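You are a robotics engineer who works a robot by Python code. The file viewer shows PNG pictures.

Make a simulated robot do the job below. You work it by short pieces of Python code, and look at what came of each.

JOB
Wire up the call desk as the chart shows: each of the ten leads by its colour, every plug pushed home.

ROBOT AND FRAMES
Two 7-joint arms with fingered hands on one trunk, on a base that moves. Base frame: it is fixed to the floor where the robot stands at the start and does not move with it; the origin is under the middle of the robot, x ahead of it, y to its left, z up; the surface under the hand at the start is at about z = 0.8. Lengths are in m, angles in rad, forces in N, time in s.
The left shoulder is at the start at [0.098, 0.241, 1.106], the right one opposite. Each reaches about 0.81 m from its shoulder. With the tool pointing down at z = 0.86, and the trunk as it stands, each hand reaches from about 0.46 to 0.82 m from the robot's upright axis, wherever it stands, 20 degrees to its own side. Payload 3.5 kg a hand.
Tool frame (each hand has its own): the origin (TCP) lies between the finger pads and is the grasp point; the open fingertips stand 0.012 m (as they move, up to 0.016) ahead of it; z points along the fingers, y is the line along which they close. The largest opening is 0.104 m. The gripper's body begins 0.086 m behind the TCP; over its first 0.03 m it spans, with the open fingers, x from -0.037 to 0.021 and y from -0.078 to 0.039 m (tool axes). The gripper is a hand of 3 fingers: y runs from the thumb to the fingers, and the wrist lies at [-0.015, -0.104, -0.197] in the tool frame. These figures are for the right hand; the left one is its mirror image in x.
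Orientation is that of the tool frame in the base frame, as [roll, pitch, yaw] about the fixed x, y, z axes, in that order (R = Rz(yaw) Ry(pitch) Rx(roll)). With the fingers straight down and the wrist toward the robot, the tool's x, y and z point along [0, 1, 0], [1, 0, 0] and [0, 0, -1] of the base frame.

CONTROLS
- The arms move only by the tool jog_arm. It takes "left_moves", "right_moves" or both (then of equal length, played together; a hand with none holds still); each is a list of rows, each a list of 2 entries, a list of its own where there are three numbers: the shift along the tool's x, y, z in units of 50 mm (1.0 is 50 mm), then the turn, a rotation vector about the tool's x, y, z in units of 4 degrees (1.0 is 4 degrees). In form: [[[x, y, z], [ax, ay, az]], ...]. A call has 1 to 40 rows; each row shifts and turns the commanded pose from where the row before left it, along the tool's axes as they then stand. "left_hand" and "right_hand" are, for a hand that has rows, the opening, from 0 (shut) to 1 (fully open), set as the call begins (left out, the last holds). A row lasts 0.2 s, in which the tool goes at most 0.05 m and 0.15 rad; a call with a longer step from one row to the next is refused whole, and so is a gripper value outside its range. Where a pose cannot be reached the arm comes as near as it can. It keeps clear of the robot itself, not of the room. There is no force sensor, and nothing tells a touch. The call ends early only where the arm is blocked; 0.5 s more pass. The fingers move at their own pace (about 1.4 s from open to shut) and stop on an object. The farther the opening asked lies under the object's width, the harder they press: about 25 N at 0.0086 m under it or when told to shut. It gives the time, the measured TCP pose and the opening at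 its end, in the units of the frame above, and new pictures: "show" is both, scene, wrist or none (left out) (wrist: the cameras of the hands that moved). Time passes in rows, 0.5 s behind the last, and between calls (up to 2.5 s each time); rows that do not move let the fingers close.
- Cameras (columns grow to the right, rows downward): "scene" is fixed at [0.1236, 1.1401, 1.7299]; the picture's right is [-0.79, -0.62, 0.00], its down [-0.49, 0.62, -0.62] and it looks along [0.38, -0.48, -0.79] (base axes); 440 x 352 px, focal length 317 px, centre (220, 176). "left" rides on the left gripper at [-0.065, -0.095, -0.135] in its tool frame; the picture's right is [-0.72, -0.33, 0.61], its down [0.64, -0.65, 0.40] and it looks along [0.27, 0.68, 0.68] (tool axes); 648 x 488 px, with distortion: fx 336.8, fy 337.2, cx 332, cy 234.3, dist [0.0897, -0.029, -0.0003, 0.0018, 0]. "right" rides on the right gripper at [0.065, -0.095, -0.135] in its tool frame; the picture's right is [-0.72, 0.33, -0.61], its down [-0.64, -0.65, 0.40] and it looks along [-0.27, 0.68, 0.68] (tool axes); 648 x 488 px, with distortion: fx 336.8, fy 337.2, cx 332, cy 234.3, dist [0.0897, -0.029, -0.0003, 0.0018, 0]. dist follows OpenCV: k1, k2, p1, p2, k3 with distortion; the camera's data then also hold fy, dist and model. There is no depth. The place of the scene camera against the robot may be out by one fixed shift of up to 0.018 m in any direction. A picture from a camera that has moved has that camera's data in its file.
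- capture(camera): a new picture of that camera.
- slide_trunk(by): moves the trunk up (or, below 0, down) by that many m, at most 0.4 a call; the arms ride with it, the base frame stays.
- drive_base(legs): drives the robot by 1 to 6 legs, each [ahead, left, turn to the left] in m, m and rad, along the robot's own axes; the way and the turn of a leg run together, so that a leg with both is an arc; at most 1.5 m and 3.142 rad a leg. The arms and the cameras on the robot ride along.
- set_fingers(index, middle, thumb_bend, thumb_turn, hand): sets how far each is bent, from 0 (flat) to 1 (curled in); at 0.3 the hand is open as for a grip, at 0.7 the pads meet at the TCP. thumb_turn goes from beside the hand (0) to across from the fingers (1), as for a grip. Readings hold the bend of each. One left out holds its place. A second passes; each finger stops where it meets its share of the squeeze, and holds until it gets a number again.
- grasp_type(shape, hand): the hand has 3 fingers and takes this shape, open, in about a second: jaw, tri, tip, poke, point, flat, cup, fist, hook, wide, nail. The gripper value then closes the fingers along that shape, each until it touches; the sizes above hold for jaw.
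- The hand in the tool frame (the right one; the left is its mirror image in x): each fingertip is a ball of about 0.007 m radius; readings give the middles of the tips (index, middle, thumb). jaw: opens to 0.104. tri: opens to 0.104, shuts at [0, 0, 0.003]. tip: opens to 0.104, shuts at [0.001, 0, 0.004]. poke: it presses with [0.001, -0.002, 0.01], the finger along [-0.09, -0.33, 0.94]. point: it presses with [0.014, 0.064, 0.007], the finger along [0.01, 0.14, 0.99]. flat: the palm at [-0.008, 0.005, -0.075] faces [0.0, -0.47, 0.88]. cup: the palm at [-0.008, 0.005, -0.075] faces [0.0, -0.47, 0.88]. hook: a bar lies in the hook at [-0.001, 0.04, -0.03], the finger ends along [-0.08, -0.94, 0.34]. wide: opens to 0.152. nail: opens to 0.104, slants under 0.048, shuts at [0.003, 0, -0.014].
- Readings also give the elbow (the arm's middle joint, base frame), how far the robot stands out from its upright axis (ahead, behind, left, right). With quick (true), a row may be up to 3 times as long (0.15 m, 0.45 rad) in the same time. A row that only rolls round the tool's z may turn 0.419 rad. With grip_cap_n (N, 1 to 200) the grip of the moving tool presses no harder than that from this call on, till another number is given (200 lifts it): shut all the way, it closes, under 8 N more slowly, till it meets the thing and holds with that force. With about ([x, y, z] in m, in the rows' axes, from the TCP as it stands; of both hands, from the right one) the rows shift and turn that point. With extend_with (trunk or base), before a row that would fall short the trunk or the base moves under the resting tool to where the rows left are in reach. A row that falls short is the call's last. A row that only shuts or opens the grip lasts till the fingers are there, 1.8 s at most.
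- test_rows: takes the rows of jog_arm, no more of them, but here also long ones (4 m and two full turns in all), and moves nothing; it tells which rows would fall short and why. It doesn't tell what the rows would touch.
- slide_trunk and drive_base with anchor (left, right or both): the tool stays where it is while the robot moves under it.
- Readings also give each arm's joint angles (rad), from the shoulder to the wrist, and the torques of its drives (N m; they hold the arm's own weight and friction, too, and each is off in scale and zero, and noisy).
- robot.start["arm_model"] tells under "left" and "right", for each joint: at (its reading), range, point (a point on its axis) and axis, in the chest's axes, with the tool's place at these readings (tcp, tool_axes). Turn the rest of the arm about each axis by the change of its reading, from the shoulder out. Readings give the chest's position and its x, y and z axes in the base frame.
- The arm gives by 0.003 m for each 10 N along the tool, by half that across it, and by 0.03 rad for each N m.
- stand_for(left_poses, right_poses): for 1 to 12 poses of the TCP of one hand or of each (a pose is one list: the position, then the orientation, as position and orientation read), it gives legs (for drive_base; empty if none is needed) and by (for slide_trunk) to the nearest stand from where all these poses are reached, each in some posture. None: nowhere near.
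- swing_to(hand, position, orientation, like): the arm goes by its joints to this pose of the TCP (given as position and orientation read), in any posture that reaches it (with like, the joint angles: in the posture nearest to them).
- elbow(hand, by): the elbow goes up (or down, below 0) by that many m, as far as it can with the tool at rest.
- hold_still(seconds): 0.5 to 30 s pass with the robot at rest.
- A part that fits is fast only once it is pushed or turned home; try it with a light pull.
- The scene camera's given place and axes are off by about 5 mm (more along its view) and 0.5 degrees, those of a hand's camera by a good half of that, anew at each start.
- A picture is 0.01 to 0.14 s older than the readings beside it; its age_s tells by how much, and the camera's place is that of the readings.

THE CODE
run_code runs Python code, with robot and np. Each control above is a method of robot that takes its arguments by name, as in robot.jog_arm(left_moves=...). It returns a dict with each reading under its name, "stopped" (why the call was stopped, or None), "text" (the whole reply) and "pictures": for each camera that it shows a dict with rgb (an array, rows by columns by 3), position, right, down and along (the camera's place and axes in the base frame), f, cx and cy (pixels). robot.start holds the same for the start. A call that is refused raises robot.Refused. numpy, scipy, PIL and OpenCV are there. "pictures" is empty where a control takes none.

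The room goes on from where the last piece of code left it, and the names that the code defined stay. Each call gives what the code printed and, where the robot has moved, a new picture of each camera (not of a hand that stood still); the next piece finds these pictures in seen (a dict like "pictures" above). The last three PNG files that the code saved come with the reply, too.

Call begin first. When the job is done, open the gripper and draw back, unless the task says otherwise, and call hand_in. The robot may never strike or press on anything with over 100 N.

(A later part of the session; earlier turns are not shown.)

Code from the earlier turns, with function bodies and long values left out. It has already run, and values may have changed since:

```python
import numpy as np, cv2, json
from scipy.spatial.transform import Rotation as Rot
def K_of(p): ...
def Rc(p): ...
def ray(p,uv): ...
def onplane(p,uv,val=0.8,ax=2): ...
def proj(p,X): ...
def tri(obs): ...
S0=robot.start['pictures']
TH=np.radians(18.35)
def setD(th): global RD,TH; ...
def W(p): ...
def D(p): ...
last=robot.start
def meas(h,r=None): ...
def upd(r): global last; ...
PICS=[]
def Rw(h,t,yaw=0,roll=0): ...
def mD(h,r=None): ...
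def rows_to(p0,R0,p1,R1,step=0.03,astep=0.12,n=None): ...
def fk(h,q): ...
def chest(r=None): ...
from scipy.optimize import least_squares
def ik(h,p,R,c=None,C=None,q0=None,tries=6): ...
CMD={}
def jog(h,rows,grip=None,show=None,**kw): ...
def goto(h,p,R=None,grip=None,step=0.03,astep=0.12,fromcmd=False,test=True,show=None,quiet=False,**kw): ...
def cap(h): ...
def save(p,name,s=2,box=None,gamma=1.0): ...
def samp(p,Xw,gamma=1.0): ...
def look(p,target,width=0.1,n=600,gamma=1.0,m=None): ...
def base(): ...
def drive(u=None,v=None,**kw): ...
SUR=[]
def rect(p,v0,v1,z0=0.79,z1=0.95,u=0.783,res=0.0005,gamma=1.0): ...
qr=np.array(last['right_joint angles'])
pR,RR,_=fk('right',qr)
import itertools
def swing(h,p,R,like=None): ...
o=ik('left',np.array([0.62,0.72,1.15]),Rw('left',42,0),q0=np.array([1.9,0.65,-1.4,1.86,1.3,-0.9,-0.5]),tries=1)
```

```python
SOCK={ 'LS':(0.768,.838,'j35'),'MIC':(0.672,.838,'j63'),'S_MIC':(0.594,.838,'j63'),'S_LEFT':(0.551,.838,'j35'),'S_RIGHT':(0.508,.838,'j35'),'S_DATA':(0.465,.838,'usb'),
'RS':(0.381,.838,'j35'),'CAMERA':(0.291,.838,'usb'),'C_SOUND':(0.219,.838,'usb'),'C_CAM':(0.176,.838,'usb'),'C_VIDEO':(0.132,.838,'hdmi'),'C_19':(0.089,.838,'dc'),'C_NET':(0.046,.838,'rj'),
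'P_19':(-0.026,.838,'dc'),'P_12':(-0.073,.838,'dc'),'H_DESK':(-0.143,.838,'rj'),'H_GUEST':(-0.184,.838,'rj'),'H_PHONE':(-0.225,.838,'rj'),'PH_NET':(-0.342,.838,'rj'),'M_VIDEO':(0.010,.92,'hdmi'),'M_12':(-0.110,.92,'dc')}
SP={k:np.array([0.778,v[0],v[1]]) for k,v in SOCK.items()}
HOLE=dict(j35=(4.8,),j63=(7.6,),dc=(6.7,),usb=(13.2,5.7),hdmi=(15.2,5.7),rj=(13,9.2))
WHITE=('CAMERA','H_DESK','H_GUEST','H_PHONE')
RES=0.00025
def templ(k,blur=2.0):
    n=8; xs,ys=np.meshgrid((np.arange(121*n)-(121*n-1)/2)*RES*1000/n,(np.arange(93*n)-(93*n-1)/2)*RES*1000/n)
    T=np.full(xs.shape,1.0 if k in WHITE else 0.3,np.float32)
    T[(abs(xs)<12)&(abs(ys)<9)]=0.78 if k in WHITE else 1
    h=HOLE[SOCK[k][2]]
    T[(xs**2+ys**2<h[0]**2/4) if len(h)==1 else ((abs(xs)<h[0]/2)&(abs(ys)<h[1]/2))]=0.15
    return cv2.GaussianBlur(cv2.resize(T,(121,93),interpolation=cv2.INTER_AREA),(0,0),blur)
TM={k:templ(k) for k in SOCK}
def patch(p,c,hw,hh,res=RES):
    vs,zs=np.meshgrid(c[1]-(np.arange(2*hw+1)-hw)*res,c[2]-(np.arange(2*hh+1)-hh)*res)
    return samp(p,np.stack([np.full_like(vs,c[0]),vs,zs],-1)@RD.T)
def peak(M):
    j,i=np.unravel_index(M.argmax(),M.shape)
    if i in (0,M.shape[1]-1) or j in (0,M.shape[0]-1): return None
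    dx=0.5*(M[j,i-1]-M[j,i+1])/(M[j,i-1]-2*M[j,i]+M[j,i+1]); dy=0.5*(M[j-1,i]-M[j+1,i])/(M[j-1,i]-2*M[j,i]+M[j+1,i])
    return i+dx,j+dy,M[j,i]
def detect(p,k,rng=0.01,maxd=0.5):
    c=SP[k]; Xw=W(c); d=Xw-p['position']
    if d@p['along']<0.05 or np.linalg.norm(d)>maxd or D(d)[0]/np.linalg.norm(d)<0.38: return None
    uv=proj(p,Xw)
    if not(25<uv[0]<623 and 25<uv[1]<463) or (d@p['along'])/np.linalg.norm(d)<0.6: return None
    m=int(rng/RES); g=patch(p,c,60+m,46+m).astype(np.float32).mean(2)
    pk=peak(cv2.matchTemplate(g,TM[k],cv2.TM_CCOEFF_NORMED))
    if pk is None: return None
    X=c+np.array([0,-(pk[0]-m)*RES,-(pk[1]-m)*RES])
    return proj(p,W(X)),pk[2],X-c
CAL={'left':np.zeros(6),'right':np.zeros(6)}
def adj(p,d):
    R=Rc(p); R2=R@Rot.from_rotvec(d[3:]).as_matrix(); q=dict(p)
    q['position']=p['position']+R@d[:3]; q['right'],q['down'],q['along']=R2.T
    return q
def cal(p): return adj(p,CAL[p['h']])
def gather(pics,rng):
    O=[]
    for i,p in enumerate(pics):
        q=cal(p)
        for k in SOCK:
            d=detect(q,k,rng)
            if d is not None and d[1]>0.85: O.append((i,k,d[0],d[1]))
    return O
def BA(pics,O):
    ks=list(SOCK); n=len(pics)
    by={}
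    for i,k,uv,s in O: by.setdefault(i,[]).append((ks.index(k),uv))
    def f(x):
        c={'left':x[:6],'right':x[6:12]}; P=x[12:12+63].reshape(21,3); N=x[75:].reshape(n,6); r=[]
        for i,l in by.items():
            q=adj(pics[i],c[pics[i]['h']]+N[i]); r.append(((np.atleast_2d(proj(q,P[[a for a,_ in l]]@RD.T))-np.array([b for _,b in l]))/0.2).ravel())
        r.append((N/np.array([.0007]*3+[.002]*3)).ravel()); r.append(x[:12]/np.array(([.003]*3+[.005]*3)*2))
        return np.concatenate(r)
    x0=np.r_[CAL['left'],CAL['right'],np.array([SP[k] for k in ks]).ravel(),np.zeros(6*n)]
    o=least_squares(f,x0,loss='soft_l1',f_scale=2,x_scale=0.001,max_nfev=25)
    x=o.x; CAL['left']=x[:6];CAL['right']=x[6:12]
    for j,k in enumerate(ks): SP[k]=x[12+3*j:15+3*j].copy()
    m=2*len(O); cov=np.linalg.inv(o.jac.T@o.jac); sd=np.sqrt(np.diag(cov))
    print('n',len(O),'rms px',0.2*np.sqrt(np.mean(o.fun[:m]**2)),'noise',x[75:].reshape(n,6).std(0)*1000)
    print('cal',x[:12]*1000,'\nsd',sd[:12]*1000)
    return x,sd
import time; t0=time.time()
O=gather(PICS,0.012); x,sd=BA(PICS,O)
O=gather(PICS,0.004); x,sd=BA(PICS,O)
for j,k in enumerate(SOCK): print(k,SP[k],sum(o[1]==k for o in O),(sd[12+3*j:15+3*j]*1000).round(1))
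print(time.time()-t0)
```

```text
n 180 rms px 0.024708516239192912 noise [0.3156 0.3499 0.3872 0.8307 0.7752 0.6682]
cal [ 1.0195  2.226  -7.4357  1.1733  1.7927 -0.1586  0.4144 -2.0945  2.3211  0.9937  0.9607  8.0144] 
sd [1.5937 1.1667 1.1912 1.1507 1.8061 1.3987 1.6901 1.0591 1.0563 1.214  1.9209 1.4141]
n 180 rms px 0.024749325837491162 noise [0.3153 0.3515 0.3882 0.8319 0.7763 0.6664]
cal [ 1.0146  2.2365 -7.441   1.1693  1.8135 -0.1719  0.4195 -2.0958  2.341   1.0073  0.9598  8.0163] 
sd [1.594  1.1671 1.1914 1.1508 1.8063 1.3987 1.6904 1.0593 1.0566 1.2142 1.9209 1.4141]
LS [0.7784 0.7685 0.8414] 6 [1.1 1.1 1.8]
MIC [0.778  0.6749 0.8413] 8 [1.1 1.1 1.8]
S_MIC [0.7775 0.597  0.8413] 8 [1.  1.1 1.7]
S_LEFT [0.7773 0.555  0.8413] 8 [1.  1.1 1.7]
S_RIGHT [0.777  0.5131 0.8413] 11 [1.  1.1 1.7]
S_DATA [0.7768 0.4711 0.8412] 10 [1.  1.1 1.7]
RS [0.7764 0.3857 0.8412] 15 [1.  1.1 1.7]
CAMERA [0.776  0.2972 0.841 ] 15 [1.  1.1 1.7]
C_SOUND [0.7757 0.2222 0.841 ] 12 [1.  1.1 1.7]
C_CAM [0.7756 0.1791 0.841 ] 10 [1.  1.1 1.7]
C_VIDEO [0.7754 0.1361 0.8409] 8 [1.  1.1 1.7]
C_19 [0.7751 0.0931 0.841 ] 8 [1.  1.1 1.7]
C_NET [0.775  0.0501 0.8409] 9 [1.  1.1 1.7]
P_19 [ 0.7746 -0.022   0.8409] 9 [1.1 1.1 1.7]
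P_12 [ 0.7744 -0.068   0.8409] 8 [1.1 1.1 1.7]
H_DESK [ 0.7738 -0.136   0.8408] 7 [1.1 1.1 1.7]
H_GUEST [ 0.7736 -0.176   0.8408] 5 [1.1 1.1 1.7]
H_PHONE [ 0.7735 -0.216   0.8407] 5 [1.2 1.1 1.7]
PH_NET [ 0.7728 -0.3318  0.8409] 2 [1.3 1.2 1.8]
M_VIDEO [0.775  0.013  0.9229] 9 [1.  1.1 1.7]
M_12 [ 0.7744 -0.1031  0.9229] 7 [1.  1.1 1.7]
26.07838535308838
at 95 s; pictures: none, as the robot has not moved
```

```python
def top(p,u0,u1,v0,v1,z=0.805,res=0.0005,gamma=1.0):
    vs,us=np.meshgrid(np.arange(v1,v0,-res),np.arange(u1,u0,-res))
    return samp(p,np.stack([us,vs,np.full_like(vs,z)],-1)@RD.T,gamma)
TOP=[]
for u,v,t,yaw in ((0.68,-0.26,12,-10),(0.66,-0.14,5,-25),(0.66,0.03,10,0),(0.66,0.14,8,-20)):
    goto('right',[u,v,0.91],Rw('right',t,yaw)); TOP.append(cap('right'))
goto('right',[0.64,-0.2,1.02],Rw('right',35,0))
for u,v,t,yaw in ((0.68,0.3,10,20),(0.66,0.16,8,0),(0.66,0.03,12,20)):
    goto('left',[u,v,0.91],Rw('left',t,yaw)); TOP.append(cap('left'))
goto('left',[0.64,0.3,1.02],Rw('left',35,0))
for h in ('left','right'):
    p=dict(S0[h]); p['h']=h; p['pose']=meas(h,robot.start); p['id']=len(PICS); PICS.append(p)
O=gather(PICS,0.004); x,sd=BA(PICS,O)
for j,k in list(enumerate(SOCK))[::5]: print(k,SP[k],sum(o[1]==k for o in O),(sd[12+3*j:15+3*j]*1000).round(1))
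save(np.vstack([top(cal(TOP[i]),0.62,0.79,-0.36,0.34,gamma=0.7) for i in (0,1,2)]),'a.png',1)
save(np.vstack([top(cal(TOP[i]),0.62,0.79,-0.36,0.34,gamma=0.7) for i in (3,4,5)]),'b.png',1)
```

```text
right at [ 0.679  -0.2611  0.9112] err mm [-1.  -1.1  1.2] deg [-0.1  0.   0.2] w 0.0293
right at [ 0.6609 -0.1399  0.9072] err mm [ 0.9  0.1 -2.8] deg [ 0.1  0.1 -0.1] w 0.0293
right at [0.6609 0.0295 0.9119] err mm [ 0.9 -0.5  1.9] deg [-0.3  0.1  0.2] w 0.0293
right at [0.6603 0.1414 0.909 ] err mm [ 0.3  1.4 -1. ] deg [ 0.1  0.2 -0.6] w 0.0293
right at [ 0.6405 -0.2015  1.0197] err mm [ 0.5 -1.5 -0.3] deg [ 0.1 -0.2  0.4] w 0.0293
left at [0.6801 0.2981 0.9101] err mm [ 0.1 -1.9  0.1] deg [-0.3  0.  -0.1] w 0.0301
left at [0.6612 0.1597 0.9106] err mm [ 1.2 -0.3  0.6] deg [ 0.3  0.2 -0.2] w 0.0301
left at [0.6592 0.0291 0.9099] err mm [-0.8 -0.9 -0.1] deg [-0.2 -0.4  0.1] w 0.0301
left at [0.6413 0.3008 1.0203] err mm [1.3 0.8 0.3] deg [-0.1  0.1 -0.1] w 0.0301
n 202 rms px 0.02591532677722352 noise [0.2947 0.3213 0.3869 0.8511 0.7771 0.5958]
cal [ 2.2644  1.6873 -7.4063  0.9184  1.6111 -0.0797 -0.8343 -2.1394  2.351   1.2548  0.9554  7.9268] 
sd [0.9166 0.9499 0.7712 1.0756 1.7508 1.3165 0.9291 0.8994 0.74   1.1068 1.8452 1.3153]
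LS [0.778  0.7685 0.8401] 6 [0.8 1.  1. ]
S_DATA [0.7765 0.471  0.8399] 11 [0.7 1.  0.9]
C_VIDEO [0.7752 0.1359 0.8397] 10 [0.6 1.  0.9]
H_DESK [ 0.7737 -0.1363  0.8396] 8 [0.7 1.  0.9]
M_12 [ 0.7742 -0.1034  0.9217] 7 [0.7 1.  0.9]
at 111 s; pictures: scene, right, left, a.png, b.png
```

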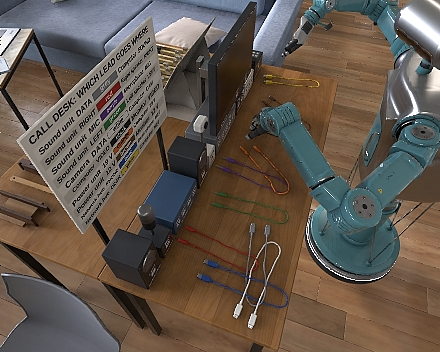

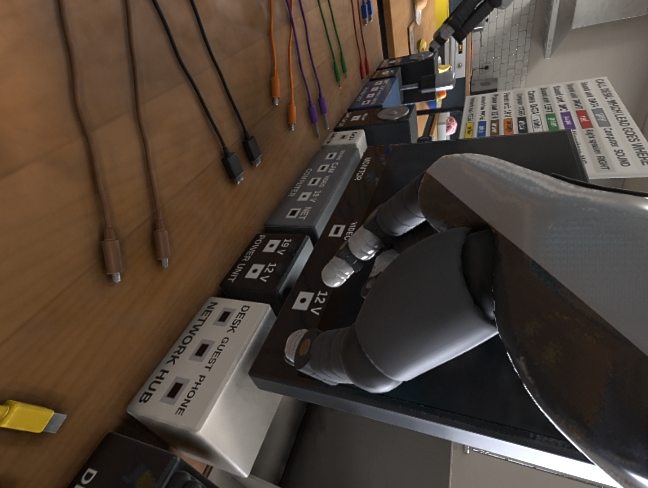

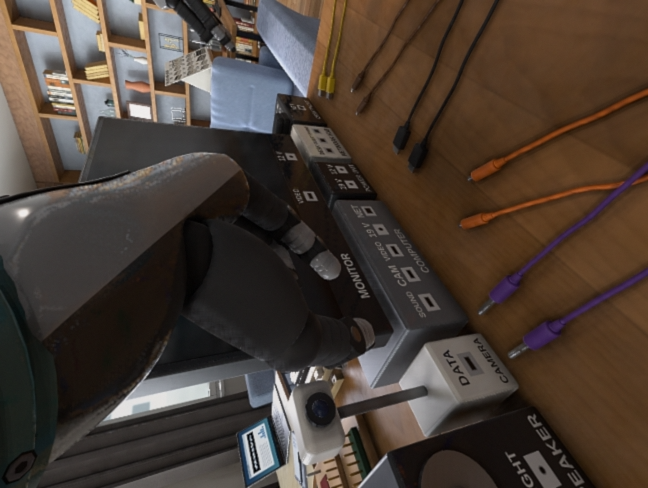

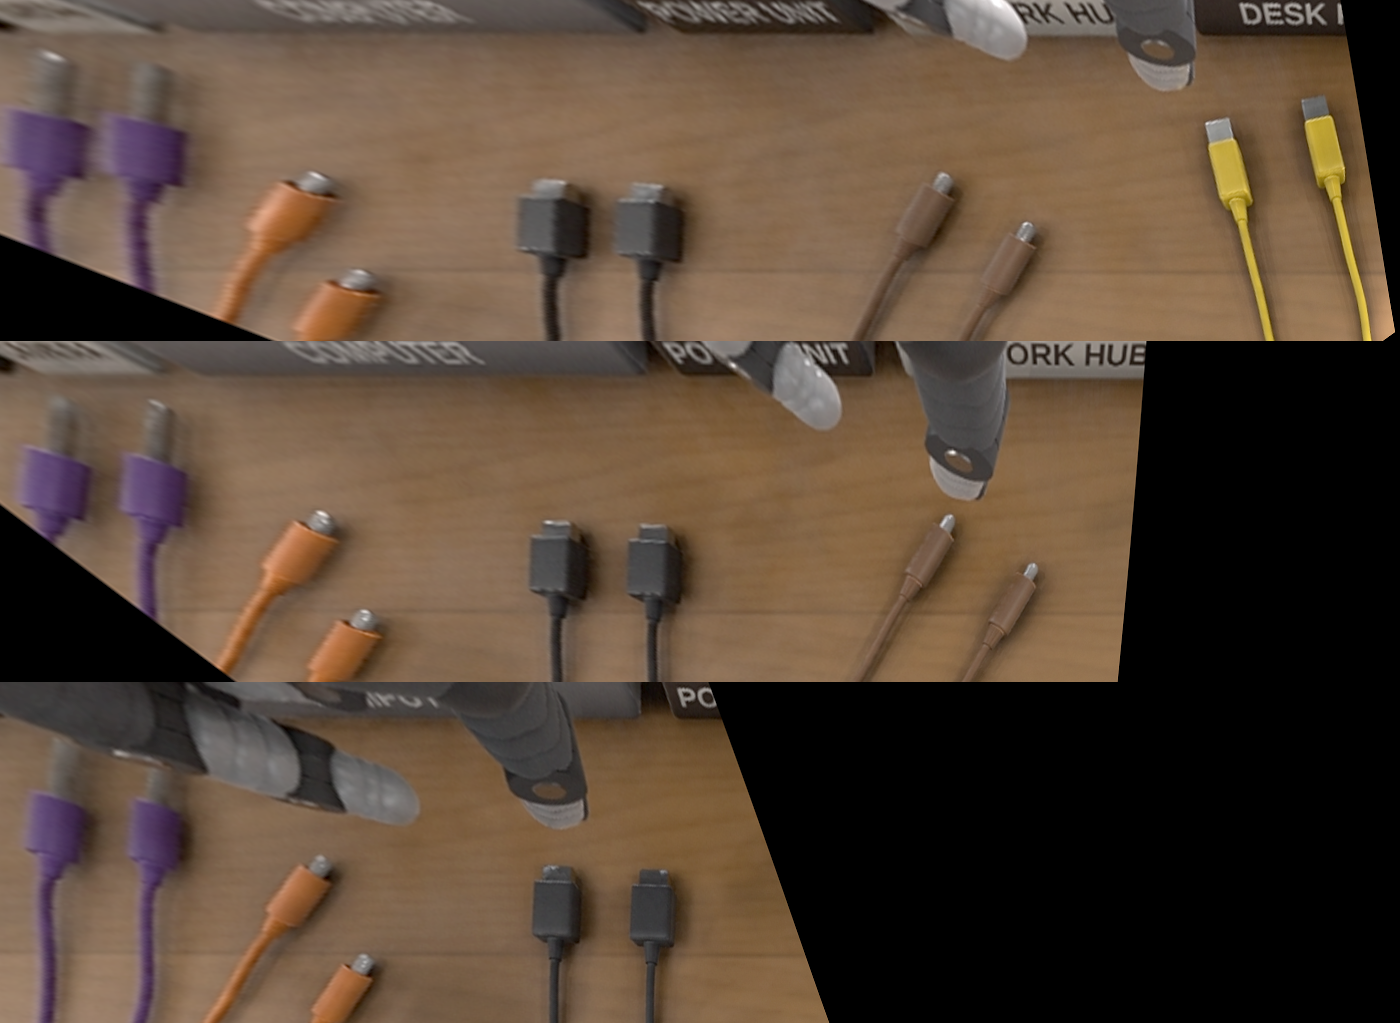

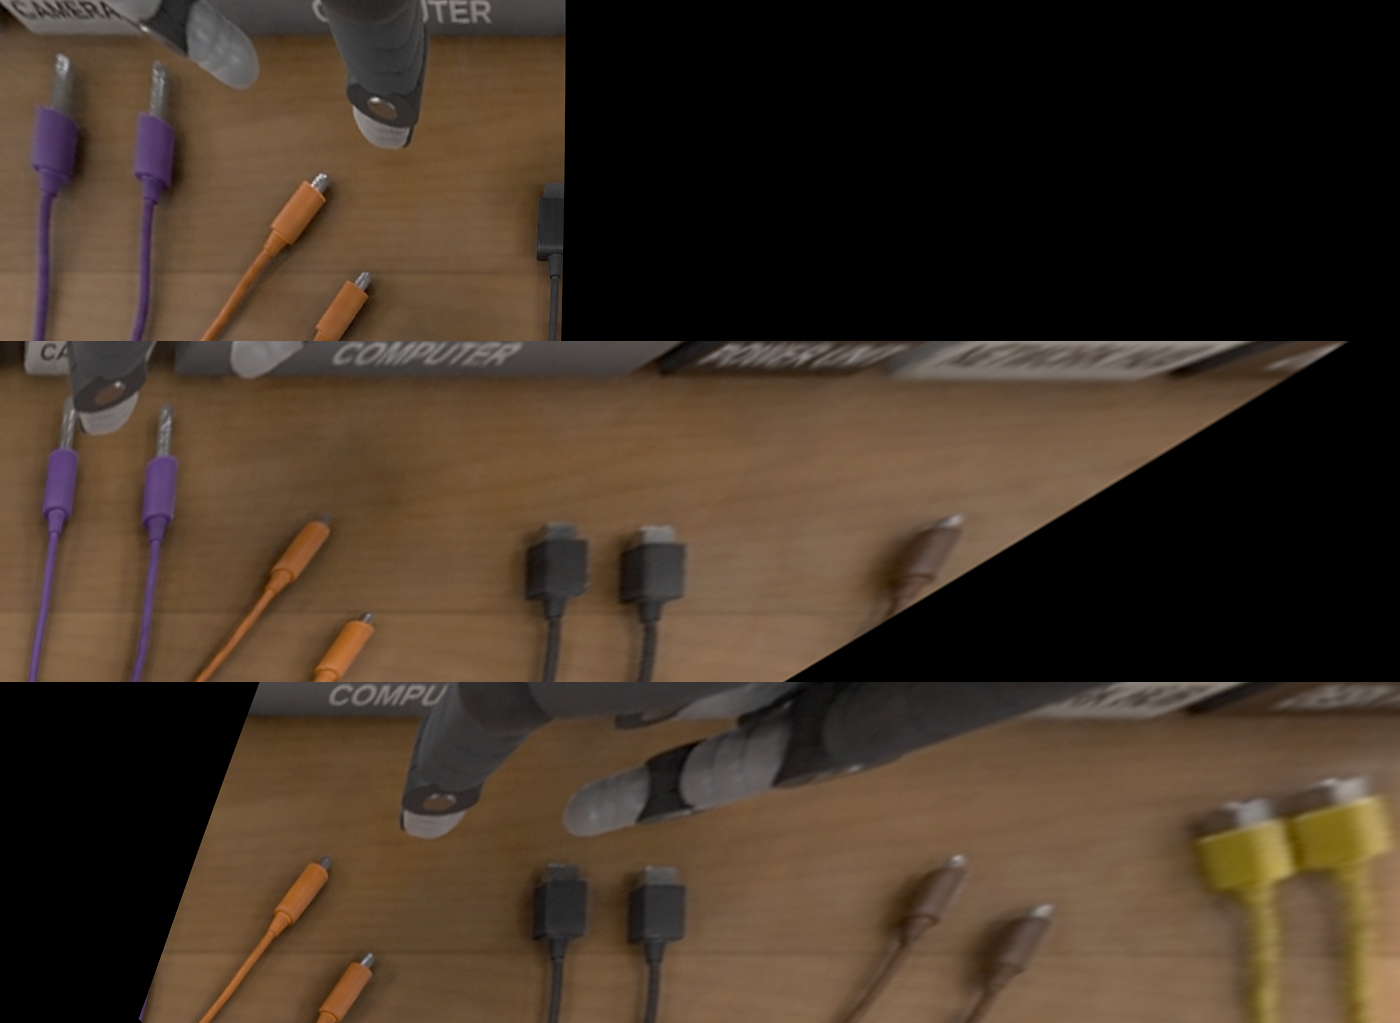

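```python
Pw={k:W(v) for k,v in SP.items()}
A=np.array([SP[k] for k in SP]); sl=np.polyfit(A[:,1],A[:,0],1)[0]
setD(TH-np.arctan(sl)); SP={k:D(v) for k,v in Pw.items()}; CMD.clear()
A=np.array([SP[k] for k in SP]); UF=A[:,0].mean(); print(np.degrees(TH),UF,A[:,0].std())
for k in SP: print(k,SP[k],end='; ')
def refine(q,obs,sig=0.08):
    if not obs: return q
    X=np.array([o[0] for o in obs])@RD.T; U=np.array([o[1] for o in obs])
    f=lambda d:np.r_[((np.atleast_2d(proj(adj(q,d),X))-U)/sig).ravel(),d/np.array([.0008]*3+[.002]*3)]
    o=least_squares(f,np.zeros(6),loss='soft_l1',x_scale=0.001)
    o=least_squares(f,o.x,loss='cauchy',f_scale=2.5,x_scale=0.001)
    r=adj(q,o.x); r['res']=np.linalg.norm(o.fun[:-6].reshape(-1,2),axis=1)*sig; r['d']=o.x; return r
def reg0(p):
    q=cal(p); obs=[]
    for k in SOCK:
        d=detect(q,k,0.004)
        if d is not None and d[1]>0.88: obs.append((SP[k],d[0]))
    r=refine(q,obs); r['n']=len(obs); return r
REG=[reg0(p) for p in PICS]
# label landmarks
LM=[]
def quality(q,c):
    Xw=W(c); d=Xw-q['position']; n=np.linalg.norm(d)
    if d@q['along']/n<0.6: return 0
    uv=proj(q,np.array([W(c+[0,a,b]) for a in (-.016,.016) for b in (-.01,.01)]))
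    if uv.min()<5 or uv[:,0].max()>643 or uv[:,1].max()>483: return 0
    if (uv[:,0].max()>275 if q['h']=='right' else uv[:,0].min()<385): return 0
    return min(np.linalg.norm(uv[0]-uv[2])/32,np.linalg.norm(uv[0]-uv[1])/20)
cands=[SP[k]+[0,0,0.0195] for k in SP]
for v in (0.775,0.745,0.69,0.66,0.56,0.53,0.505,0.40,0.365,0.305,0.285,0.16,0.135,0.11,-0.02,-0.045,-0.07,-0.135,-0.16,-0.19,-0.215,-0.30,-0.33,-0.36): cands.append(np.array([UF,v,0.8145]))
for v in (0.19,0.165,0.145): cands.append(np.array([UF,v,0.916]))
for c in cands:
    c=c.copy(); c[0]=UF
    b=max([q for q in REG if q['n']>=2],key=lambda q:quality(q,c))
    if quality(b,c)>0.7: LM.append((c,cv2.GaussianBlur(patch(b,c,52,32).astype(np.float32).mean(2),(0,0),1.0)))
print(len(LM),len(cands))
def detlm(q,c,T,rng=0.003):
    d=W(c)-q['position']; n=np.linalg.norm(d)
    if d@q['along']/n<0.6 or n>0.42 or D(d)[0]/n<0.38: return None
    uv=proj(q,W(c))
    if not(25<uv[0]<623 and 25<uv[1]<463): return None
    m=int(rng/RES); pk=peak(cv2.matchTemplate(patch(q,c,52+m,32+m).astype(np.float32).mean(2),T,cv2.TM_CCOEFF_NORMED))
    if pk is None: return None
    return proj(q,W(c+np.array([0,-(pk[0]-m)*RES,-(pk[1]-m)*RES]))),pk[2]
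def reg(p,verbose=False):
    q=cal(p); obs=[]
    for k in SOCK:
        d=detect(q,k,0.004)
        if d is not None and d[1]>0.9: obs.append((SP[k],d[0]))
    n0=len(obs)
    for c,T in LM:
        d=detlm(q,c,T,0.004)
        if d is not None and d[1]>0.88: obs.append((c,d[0]))
    r=refine(q,obs); r['n']=len(obs)
    if verbose: print('reg',p['h'],p['id'],n0,len(obs),'med res',np.median(r['res']).round(2) if obs else None,(r['d']*1000).round(1) if obs else None)
    return r
REG=[reg(p,i%4==0) for i,p in enumerate(PICS)]
# table height from wood grain / seam
def hp(im): 
    g=im.astype(np.float32).mean(2); return cv2.GaussianBlur(g,(0,0),1.5)-cv2.GaussianBlur(g,(0,0),8)
RT=[reg(p) for p in TOP]
for a,b,box in ((1,6,(0.60,0.72,-0.09,-0.02)),(2,5,(0.60,0.70,0.075,0.14)),(2,6,(0.60,0.70,0.075,0.13)),(3,4,(0.60,0.66,0.27,0.295))):
    sc_=[]
    for z in np.arange(0.794,0.808,0.001):
        A_=hp(top(RT[a],*box,z=z));B_=hp(top(RT[b],*box,z=z)); sc_.append(np.corrcoef(A_.ravel(),B_.ravel())[0,1])
    print(a,b,np.round(sc_,2))
```

```text
18.087760621093086 0.7744579230728738 0.0001318250338524692
LS [0.7745 0.772  0.8401]; MIC [0.7745 0.6784 0.84  ]; S_MIC [0.7744 0.6004 0.84  ]; S_LEFT [0.7744 0.5585 0.84  ]; S_RIGHT [0.7744 0.5165 0.84  ]; S_DATA [0.7744 0.4746 0.8399]; RS [0.7744 0.3891 0.84  ]; CAMERA [0.7744 0.3006 0.8397]; C_SOUND [0.7745 0.2255 0.8397]; C_CAM [0.7745 0.1824 0.8397]; C_VIDEO [0.7745 0.1394 0.8397]; C_19 [0.7745 0.0964 0.8397]; C_NET [0.7745 0.0533 0.8396]; P_19 [ 0.7746 -0.0188  0.8397]; P_12 [ 0.7746 -0.0647  0.8397]; H_DESK [ 0.7743 -0.1328  0.8396]; H_GUEST [ 0.7743 -0.1728  0.8396]; H_PHONE [ 0.7743 -0.2128  0.8396]; PH_NET [ 0.7742 -0.3287  0.8397]; M_VIDEO [0.7748 0.0162 0.9216]; M_12 [ 0.7747 -0.0999  0.9217]; 44 48
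reg right 0 0 0 med res None None
reg left 4 4 4 med res 0.02 [-0.2 -0.   0.2  0.9 -0.6  0.4]
reg left 8 4 4 med res 0.02 [-0.2 -0.1  0.2  0.9 -0.6  0.4]
reg right 12 5 17 med res 0.01 [ 0.5  0.1  0.9  1.8  1.6 -0.7]
reg left 16 4 8 med res 0.04 [-0.3 -0.8  0.2 -0.2  0.6  0. ]
reg left 20 8 17 med res 0.03 [-0.2 -0.2  0.4 -0.5  1.3  0.5]
reg left 24 9 19 med res 0.04 [-0.1 -0.8  0.6  0.6  0.3  0.8]
reg right 28 8 19 med res 0.06 [ 0.3 -0.8 -0.6  1.   2.9 -1.1]
reg right 32 4 8 med res 0.09 [-0.9 -1.2 -0.8 -0.9  2.  -0.5]
reg left 36 1 4 med res 0.04 [ 0.1 -0.6 -0.4 -1.7  1.4  3.8]
1 6 [ 0.43  0.66  0.8   0.83  0.74  0.57  0.36  0.19  0.11  0.08  0.07  0.06  0.02 -0.01 -0.02]
2 5 [0.42 0.42 0.47 0.55 0.64 0.7  0.73 0.72 0.66 0.6  0.55 0.49 0.4  0.35 0.32]
2 6 [0.04 0.06 0.09 0.12 0.13 0.13 0.14 0.14 0.14 0.14 0.13 0.13 0.13 0.13 0.12]
3 4 [ 0.2   0.26  0.21  0.16  0.22  0.39  0.54  0.47  0.09 -0.37 -0.64 -0.54 -0.12  0.32  0.46]
at 111 s; pictures: none, as the robot has not moved
```

```python
# plug frame: origin at the body's front face, x along the pin. dims in mm
DIM=dict(dc=dict(round=True,L=30,w=11,h=11,pl=9.5,pw=5.5,ph=5.5),
 j63=dict(round=True,L=30,w=14,h=14,pl=25,pw=6.3,ph=6.3),
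 j35=dict(round=True,L=30,w=10,h=10,pl=14,pw=3.5,ph=3.5),
 hdmi=dict(round=False,L=30,w=20,h=10,pl=9,pw=14,ph=4.5),
 rj=dict(round=False,L=30,w=14,h=12,pl=12,pw=11.7,ph=8),
 usb=dict(round=False,L=30,w=16,h=8,pl=12,pw=12,ph=4.5))
def section(rnd,w,h,r=1.0):
    if rnd:
        a=np.linspace(0,2*np.pi,40,endpoint=False); return np.c_[np.cos(a),np.sin(a)]*w/2
    o=[]
    for i,(sx,sy) in enumerate(((1,1),(-1,1),(-1,-1),(1,-1))):
        a=np.linspace(0,np.pi/2,4)+i*np.pi/2; o.append(np.c_[sx*(w/2-r)+r*np.cos(a),sy*(h/2-r)+r*np.sin(a)])
    return np.vstack(o)
def parts(d):
    ring=lambda x,s:np.c_[np.full(len(s),x),s]
    rr=d.get('r',1.2); e=0.5 if d['round'] else rr
    b=section(d['round'],d['w'],d['h'],rr); b2=section(d['round'],d['w']-1.4*e,d['h']-1.4*e,rr*.3)
    p=section(d['round'],d['pw'],d['ph'],0.3); p2=section(d['round'],d['pw']-1,d['ph']-1,0.3)
    return [np.vstack([ring(0,b2),ring(-.7*e,b),ring(-d['L']+.7*e,b),ring(-d['L'],b2)])/1000,
            np.vstack([ring(0,p),ring(d['pl']-.5,p),ring(d['pl'],p2)])/1000,
            np.vstack([ring(-d['L'],section(True,d.get('s0',7),0)),ring(-d['L']-d.get('sl',11),section(True,d.get('s1',5),0))])/1000]
from scipy.spatial import ConvexHull
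from scipy.ndimage import map_coordinates
def pD(q,X): return proj(q,np.atleast_2d(X)@RD.T)
def contour(q,d,P,R,ds=1.2):
    """points on the outline: part index, vertex ids, fraction, normal"""
    pts=parts(d); uv=[pD(q,p@R.T+P) for p in pts]; H=[ConvexHull(u) for u in uv]; out=[]
    for k in range(3):
        vs=H[k].vertices; c=uv[k].mean(0); acc=0
        for a,b in zip(vs,np.roll(vs,-1)):
            e=uv[k][b]-uv[k][a]; L=np.linalg.norm(e)
            if L<1e-6: continue
            n=np.array([e[1],-e[0]])/L
            if n@(uv[k][a]-c)<0: n=-n
            while acc<L:
                f=acc/L; x=uv[k][a]+f*e; acc+=ds
                if all((H[j].equations@np.r_[x,1]).max()>(1.5 if j==0 or k==0 else 0) for j in range(3) if j!=k): out.append((k,a,b,f,n[0],n[1]))
            acc-=L
    return np.array(out)
def cpts(C,d):
    pts=parts(d); off=np.cumsum([0]+[len(p) for p in pts]); A=np.vstack(pts); k=C[:,0].astype(int)
    return A[off[k]+C[:,1].astype(int)]*(1-C[:,3:4])+A[off[k]+C[:,2].astype(int)]*C[:,3:4]
def feat(q):
    if 'ft' not in q:
        im=cv2.GaussianBlur(q['rgb'].astype(np.float32),(0,0),0.5); l=np.log(im+12); m=l.mean(2,keepdims=True)
        q['ft']=np.concatenate([m*0.8,(l-m)*1.6],2)
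    return q['ft']
def edges(q,x,n,rng):
    F=feat(q); s=np.arange(-rng-0.75,rng+0.76,0.25); t=np.c_[-n[:,1],n[:,0]]; prof=0
    for a in (-0.8,0,0.8):
        U=x[:,None]+n[:,None]*s[None,:,None]+a*t[:,None]
        prof=prof+cv2.remap(F,U[...,0].astype(np.float32),U[...,1].astype(np.float32),cv2.INTER_CUBIC)/3
    g=np.linalg.norm(prof[:,4:]-prof[:,:-4],axis=2); ss=s[2:-2]
    loc=np.zeros_like(g,bool); loc[:,1:-1]=(g[:,1:-1]>=g[:,2:])&(g[:,1:-1]>=g[:,:-2])
    sc=g*loc*np.exp(-0.5*(ss/(0.8*rng))**2); j=np.clip(sc.argmax(1),1,len(ss)-2); i=np.arange(len(x))
    den=g[i,j-1]-2*g[i,j]+g[i,j+1]; dx=np.clip(0.5*(g[i,j-1]-g[i,j+1])/np.where(abs(den)>1e-9,den,-1),-.5,.5)
    return ss[j]+dx*.25, g[i,j]*(sc.max(1)>0)
def occl(q,X,caps):
    o=D(q['position']); bad=np.zeros(len(X),bool)
    for c,r in caps:
        v=X-o; L=np.linalg.norm(v,axis=1); v=v/L[:,None]; t=np.clip(v@(c-o),0,L-0.003)
        bad|=np.linalg.norm(o+v*t[:,None]-c,axis=1)<r
    return bad
def fitplug(views,d,P,R,free='xyzpw',dims=(),rngs=(4,3,2,1.5,1.2),caps=(),prior=None,shift=0,wpart=(1,1,0.4)):
    """free: x y z shifts (desk), r p w = roll pitch yaw in the plug frame"""
    d=dict(d); P=np.array(P,float); idx=['xyzrpw'.index(c) for c in free]; nf=len(idx); nd=len(dims); SH=np.zeros((len(views),2))
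    def unpack(x):
        e=np.zeros(6); e[idx]=x[:nf]; dd=dict(d)
        for k,v in zip(dims,x[nf:nf+nd]): dd[k]=d[k]+v
        if dd['round']: dd['h']=dd['w']; dd['ph']=dd['pw']
        return P+e[:3]/1000,R@Rot.from_rotvec(e[3:],degrees=True).as_matrix(),dd,SH+(x[nf+nd:].reshape(-1,2) if shift else 0)
    for rng in rngs:
        M=[]
        for i,q in enumerate(views):
            C=contour(q,d,P,R); X=cpts(C,d)@R.T+P; x=pD(q,X)+SH[i]
            ok=~occl(q,X,caps)&(x[:,0]>6)&(x[:,0]<641)&(x[:,1]>6)&(x[:,1]<481); C=C[ok]; x=x[ok]
            if len(C)<3: M.append(None); continue
            s,g=edges(q,x,C[:,4:6],rng); w=np.clip(g/0.15,0,1)*np.array(wpart)[C[:,0].astype(int)]
            M.append((C,x+C[:,4:6]*s[:,None],w))
        def f(x):
            P2,R2,dd,sh=unpack(x); r=[]
            for q,m,s in zip(views,M,sh):
                if m is not None: r.append(m[2]*(((pD(q,cpts(m[0],dd)@R2.T+P2)+s-m[1])*m[0][:,4:6]).sum(1))/0.3)
            r.append(x[:nf+nd]*0.05)
            if shift: r.append(sh.ravel()/shift)
            if prior: r.append(prior(P2,R2,dd))
            return np.concatenate(r)
        o=least_squares(f,np.zeros(nf+nd+(2*len(views) if shift else 0)),loss='cauchy',f_scale=max(1,rng*0.8),diff_step=None,max_nfev=15)
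        P,R,d,SH=unpack(o.x)
    sd=np.sqrt(np.diag(np.linalg.pinv(o.jac.T@o.jac)))
    return dict(P=P,R=R,d=d,M=M,SH=SH,sd=sd[:nf+nd],med=np.median(abs(o.fun))*0.3,views=views)
def ypr(R): return Rot.from_matrix(R).as_euler('ZYX',degrees=True).round(1)
def overlay(F,n=420,width=0.075,gamma=0.7,pts=True,line=True,extra=None):
    ims=[]
    for q,m,s in zip(F['views'],F['M'],F['SH']):
        v=look(q,F['P']-F['R'][:,0]*0.008,width,n,gamma); im=v['rgb'].copy()
        def tov(uv):
            nn=cv2.undistortPoints(np.array(uv,float).reshape(-1,1,2),K_of(q),np.array(q.get('dist',np.zeros(5)),float)).reshape(-1,2)
            return np.atleast_2d(proj(v,q['position']+np.c_[nn,np.ones(len(nn))]@Rc(q).T*0.2))
        if line:
            C=contour(q,F['d'],F['P'],F['R']); 
            for a in tov(pD(q,cpts(C,F['d'])@F['R'].T+F['P'])+s): cv2.circle(im,(int(a[0]*16),int(a[1]*16)),10,(0,255,255),-1,cv2.LINE_AA,4)
        if m is not None and pts:
            for a,w in zip(tov(m[1]),m[2]):
                if w>0.3: cv2.circle(im,(int(a[0]*16),int(a[1]*16)),8,(255,0,0),-1,cv2.LINE_AA,4)
        if extra is not None:
            for a in np.atleast_2d(pD(v,extra)): cv2.circle(im,(int(a[0]*16),int(a[1]*16)),20,(0,255,0),-1,cv2.LINE_AA,4)
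        ims.append(im)
    return np.hstack(ims)
Rz=lambda a:Rot.from_euler('z',a,degrees=True).as_matrix()
def px2uv(x,y,u1=0.79,v1=0.34,res=0.0005): 
    w=Rot.from_euler('z',18.35,degrees=True).as_matrix()@np.array([u1-y*res,v1-x*res,0.805]); return D(w)
t0=time.time(); ims=[]
for ty,xy,yaw,vs in (('dc',(939,191),-27,(0,1,6)),('hdmi',(557,195),0,(1,2,6)),('j63',(161,115),-4,(2,3,4))):
    F=fitplug([RT[i] for i in vs],DIM[ty],px2uv(*xy),Rz(yaw),dims=('L','w','pl','pw')+(() if DIM[ty]['round'] else ('h','ph')),shift=0.3)
    print(ty,F['P'],ypr(F['R']),{k:round(float(v),1) for k,v in F['d'].items()},F['sd'].round(2),F['med'],F['SH'].round(1).ravel()); ims.append(overlay(F))
save(np.vstack(ims),'a.png',1); print(time.time()-t0)
```

```text
dc [ 0.694  -0.1279  0.8061] [-30.6  -0.9   0. ] {'round': 1.0, 'L': 26.5, 'w': 12.0, 'h': 12.0, 'pl': 8.4, 'pw': 5.7, 'ph': 5.7} [0.28 0.22 0.41 0.4  0.27 0.22 0.07 0.22 0.13] 0.16703576575187845 [ 0.2  0.1 -0.  -0.1  0.5 -0.1]
hdmi [0.6885 0.0638 0.8049] [-1.8  0.5 -0. ] {'round': 0.0, 'L': 26.9, 'w': 19.3, 'h': 9.9, 'pl': 8.8, 'pw': 13.3, 'ph': 6.0} [0.34 0.19 0.42 0.34 0.16 0.19 0.09 0.22 0.18 0.17 0.43] 0.14088675547022075 [ 0.6  0.1  0.  -0.1  0.  -0.1]
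j63 [0.7256 0.263  0.8069] [-4.4 -0.3  0. ] {'round': 1.0, 'L': 27.4, 'w': 15.0, 'h': 15.0, 'pl': 28.1, 'pw': 6.4, 'ph': 6.4} [0.3  0.21 0.33 0.17 0.11 0.24 0.06 0.27 0.09] 0.11351928672874698 [-0.3  0.   0.  -0.  -0.1 -0. ]
9.184602737426758
at 111 s; pictures: a.png
```

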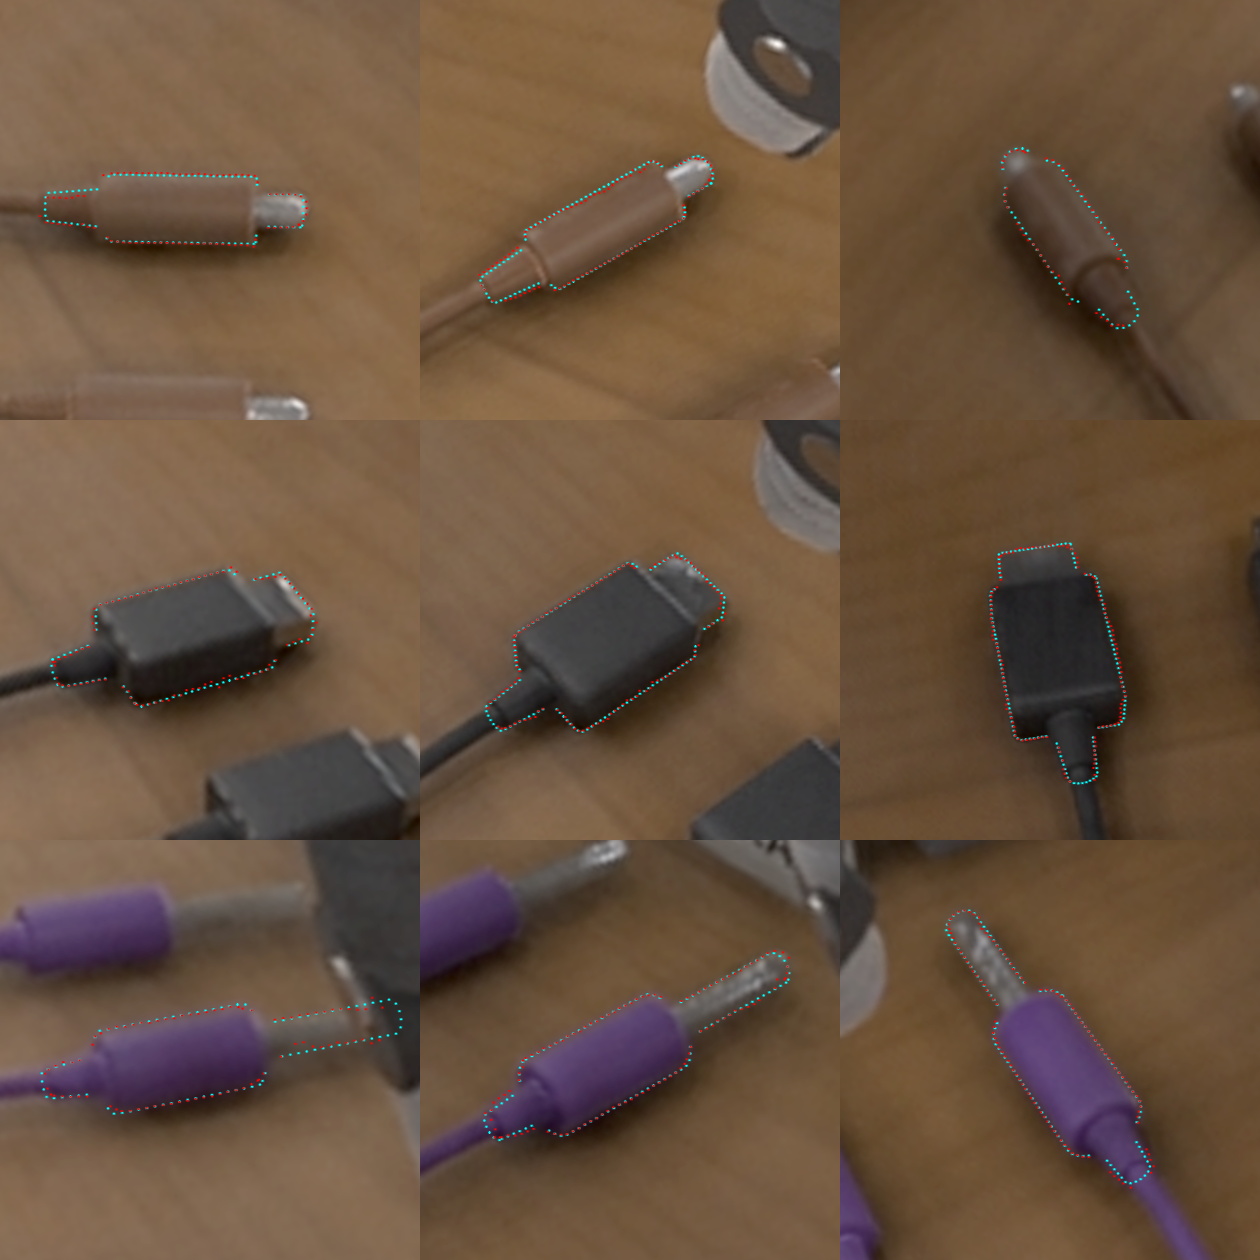

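```python
DIM['dc'].update(L=26.8,w=12,h=12,pl=8.6,pw=5.6,ph=5.6,s0=7,s1=4.6,sl=10)
DIM['hdmi'].update(L=27,w=19.3,h=10,pl=8.8,pw=13.4,ph=5.2,s0=7,s1=4.6,sl=10)
DIM['j63'].update(L=27.2,w=15,h=15,pl=28,pw=6.35,ph=6.35,s0=8.5,s1=4.8,sl=10)
Z=[[[0,0,0],[0,0,0]]]
FT={'left':[],'right':[]}
for g in (0.4,0.3,0.24,0.18,0.12,0.06):
    r=upd(robot.jog_arm(left_moves=Z,right_moves=Z,left_hand=g,right_hand=g))
    for h in FT:
        FT[h].append(np.r_[r[h+'_gripper_width'],np.ravel(r[h+'_fingertips'])]); print(h,g,FT[h][-1])
FT={h:np.array(v)[::-1] for h,v in FT.items()}
for ty,xy,yaw,vs in (('rj',(1222,140),10,(0,)),):
    F=fitplug([RT[0],reg(SUR[14])],DIM[ty],px2uv(*xy),Rz(yaw),dims=('L','w','pl','pw','h','ph'),shift=0.3)
    print(ty,F['P'],ypr(F['R']),{k:round(float(v),1) for k,v in F['d'].items()},F['sd'].round(2),F['med']); save(overlay(F),'a.png',1)
```

```text
left 0.4 [ 0.039   0.0001  0.0271  0.0042  0.0092 -0.0039 -0.047  -0.0005 -0.0285  0.003 ]
right 0.4 [ 0.0378 -0.0003  0.0279  0.0039 -0.0083 -0.0041 -0.0461 -0.0002 -0.0278  0.0026]
left 0.3 [ 0.0288 -0.0002  0.0222  0.0047  0.0092 -0.0039 -0.047   0.0006 -0.0226  0.0031]
right 0.3 [ 0.0313  0.0002  0.022   0.0041 -0.0083 -0.0041 -0.0461 -0.0003 -0.023   0.0037]
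left 0.24 [ 0.0237 -0.0007  0.0194  0.0041  0.0092 -0.0039 -0.047  -0.0011 -0.0197  0.0028]
right 0.24 [ 0.0248 -0.0004  0.0188  0.0037 -0.0083 -0.0041 -0.0461 -0.0004 -0.0202  0.0034]
left 0.18 [ 0.0187  0.      0.0162  0.0044  0.0092 -0.0039 -0.047  -0.0008 -0.017   0.0032]
right 0.18 [ 0.0152  0.0003  0.0159  0.004  -0.0083 -0.0041 -0.0461 -0.0002 -0.016   0.0034]
left 0.12 [ 0.0146 -0.001   0.0118  0.0032  0.0092 -0.0039 -0.047  -0.0004 -0.0124  0.0017]
right 0.12 [ 0.0115 -0.0001  0.0144  0.004  -0.0083 -0.0041 -0.0461  0.0003 -0.0145  0.0033]
left 0.06 [ 0.0077 -0.0021  0.0056  0.0034  0.0082 -0.0044 -0.0496  0.0004 -0.0079  0.0025]
right 0.06 [ 0.0084  0.0016  0.0082  0.0046 -0.0083 -0.0041 -0.0461  0.0005 -0.011   0.0024]
rj [ 0.717  -0.269   0.8047] [13.7  4.9  0.3] {'round': 0.0, 'L': 27.3, 'w': 14.4, 'h': 9.5, 'pl': 13.6, 'pw': 12.0, 'ph': 12.4} [1.53 0.52 1.64 1.18 0.15 0.91 0.13 0.93 0.17 0.51 1.61] 0.11123501906208522
at 118 s; pictures: scene, right, left, a.png
```

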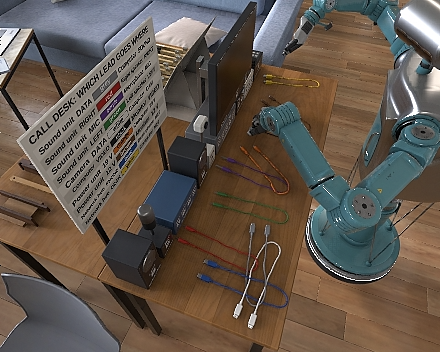

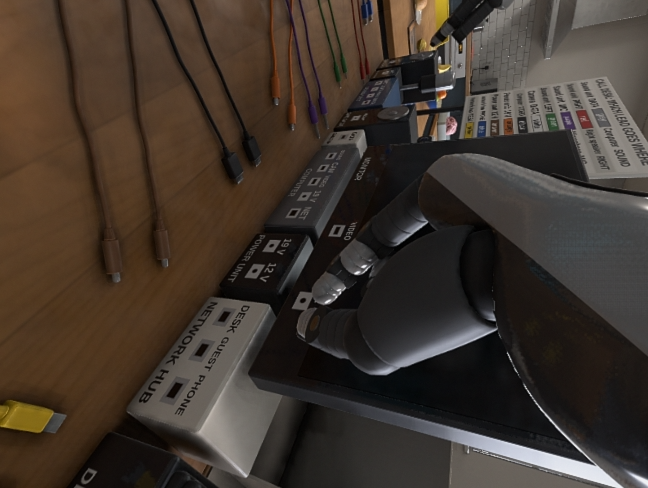

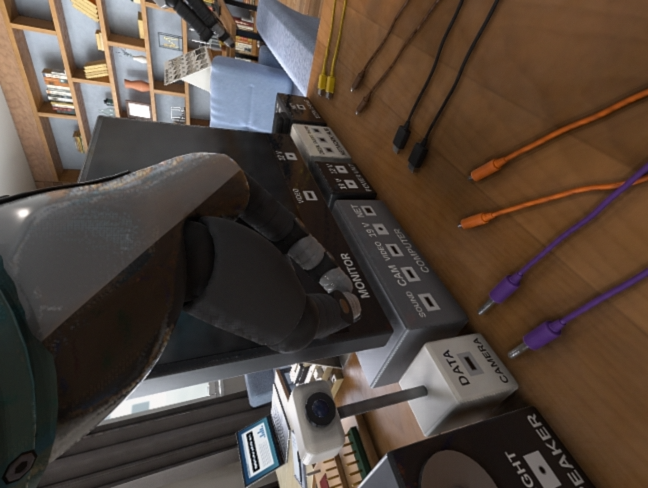

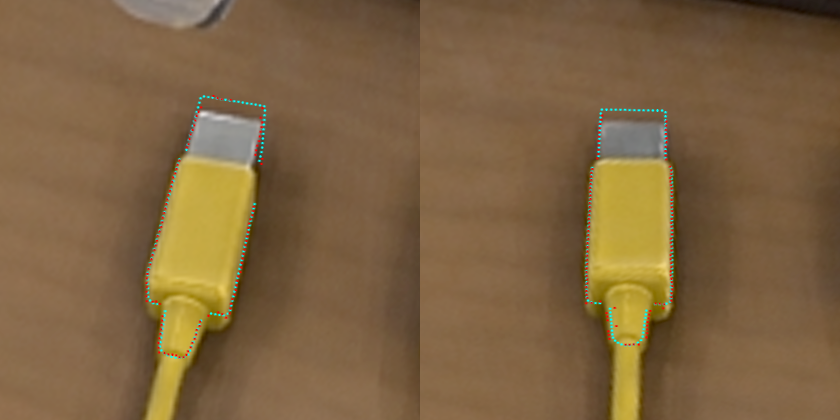

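```python
PIN=np.array([0,-0.0004,0.0035]); RX2=Rot.from_euler('x',-2,degrees=True).as_matrix()
def grasp_pose(h,P,yaw,t=40,back=0.015,z=0.808):
    R=Rw(h,t,yaw)@RX2; c=np.array(P)-Rz(yaw)[:,0]*back; c[2]=z
    return c-R@PIN,R
UP=np.array([0,0,1.])
Pb=np.array([0.694,-0.1279,0.8061]); g,Rg=grasp_pose('right',Pb,-30.6)
goto('right',g+UP*0.08,Rg,grip=0.26)
goto('left',[0.69,-0.03,0.93],Rw('left',50,-25),grip=0.1)
goto('right',g+UP*0.02,Rg,fromcmd=True)
pr=reg(cap('right'),1); pl=reg(cap('left'),1)
F=fitplug([pr,pl],DIM['dc'],Pb,Rz(-30.6),shift=0.3); print(F['P'],ypr(F['R']),F['sd'])
save(overlay(F,600,0.11,extra=np.array([g+Rg@PIN,g+Rg@PIN+UP*0.02])),'a.png',1)
```

```text
right at [ 0.6799 -0.1178  0.8896] err mm [ 0.6  1.1 -1.1] deg [0.1 0.2 0.1] w 0.0284
left at [ 0.689  -0.0297  0.9294] err mm [-1.   0.3 -0.6] deg [ 0.1  0.3 -0. ] w 0.0091
right at [ 0.6807 -0.1197  0.8312] err mm [ 1.4 -0.9  0.5] deg [0.2 0.  0. ] w 0.0284
reg right 40 3 11 med res 0.09 [-0.8 -0.1 -0.7  2.   0.6 -0.5]
reg left 41 5 12 med res 0.07 [ 0.3 -0.1  0.4 -2.   1.   1.1]
[ 0.6951 -0.1271  0.8049] [-29.9  -0.1   0. ] [0.3564 0.1788 0.2644 0.2038 0.2522]
at 123 s; pictures: scene, right, left, a.png
```

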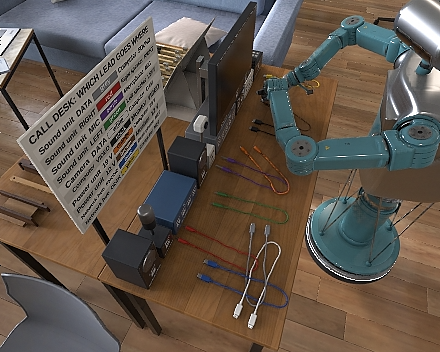

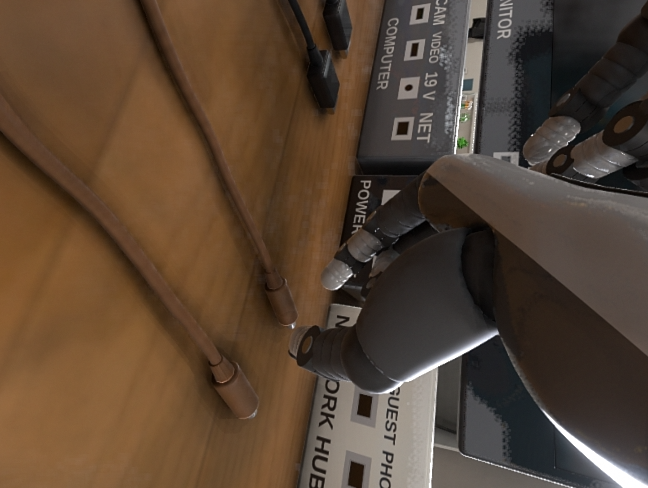

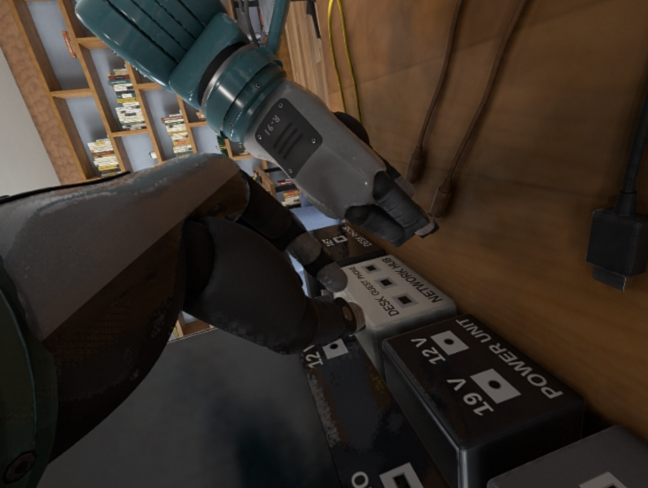

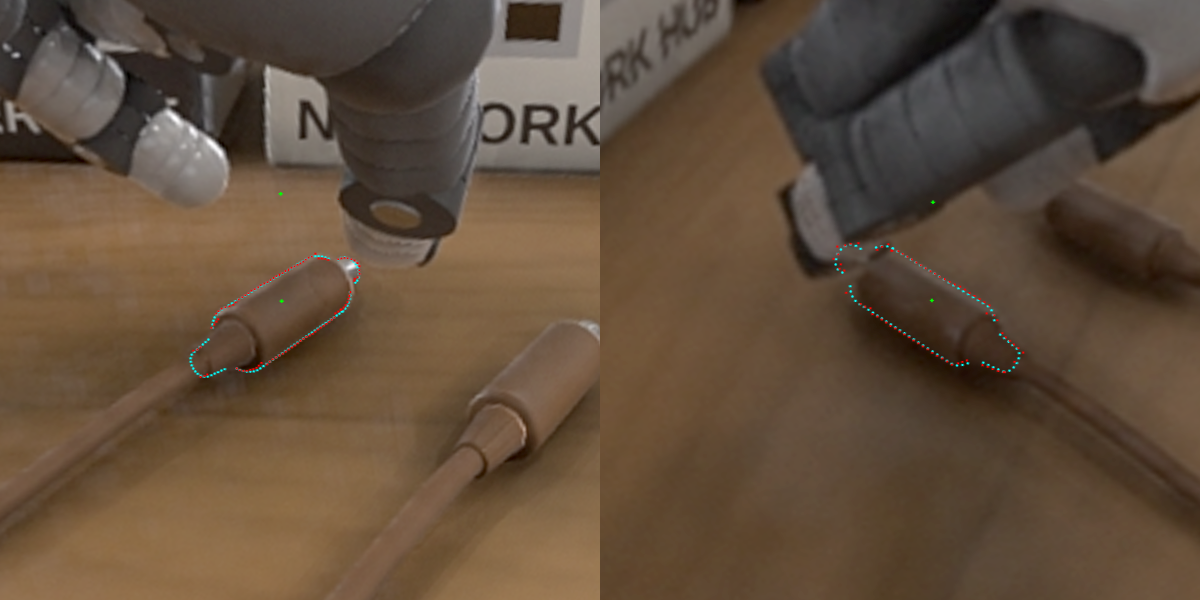

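```python
goto('left',[0.715,-0.01,0.93],Rw('left',50,-28))
g,Rg=grasp_pose('right',[0.6946,-0.1275,0.806],-30.2,z=0.8075)
goto('right',g,Rg,fromcmd=True,step=0.01)
p1=[reg(cap('right')),reg(cap('left'))]
r=jog('right',Z,0.0); print(r['right_gripper_width'],r['right_fingertips'],r['right_bend'],mD('right')[0])
p2=[reg(cap('right')),reg(cap('left'))]
r=goto('right',g+UP*0.03,Rg,fromcmd=True,step=0.008); print(r['right_fingertips'])
p3=[reg(cap('right')),reg(cap('left'))]
save(np.vstack([np.hstack([look(p[i],g+UP*dz,0.08,440,0.7)['rgb'] for p,dz in ((p1,0),(p2,0),(p3,0.03))]) for i in (0,1)]),'a.png',1)
```

```text
left at [ 0.7148 -0.0093  0.9297] err mm [-0.2  0.7 -0.3] deg [ 0.2 -0.2 -0.3] w 0.0091
right at [ 0.6804 -0.1179  0.8113] err mm [0.6 0.7 1.1] deg [ 0.  -0.1 -0.3] w 0.0286
0.0 [[-0.0004, 0.012, 0.0056], [-0.0083, -0.0041, -0.0461], [-0.0016, -0.0103, 0.0047]] [0.64, 0.93, 0.7, 1.0] [ 0.6795 -0.1171  0.8125]
right at [ 0.6808 -0.1185  0.8403] err mm [1.  0.  0.1] deg [ 0.2  0.1 -0.3] w 0.0052
[[0.0017, 0.0093, 0.0038], [-0.0086, -0.0033, -0.0566], [-0.0008, -0.0093, 0.0024]]
at 128 s; pictures: scene, right, left, a.png
```

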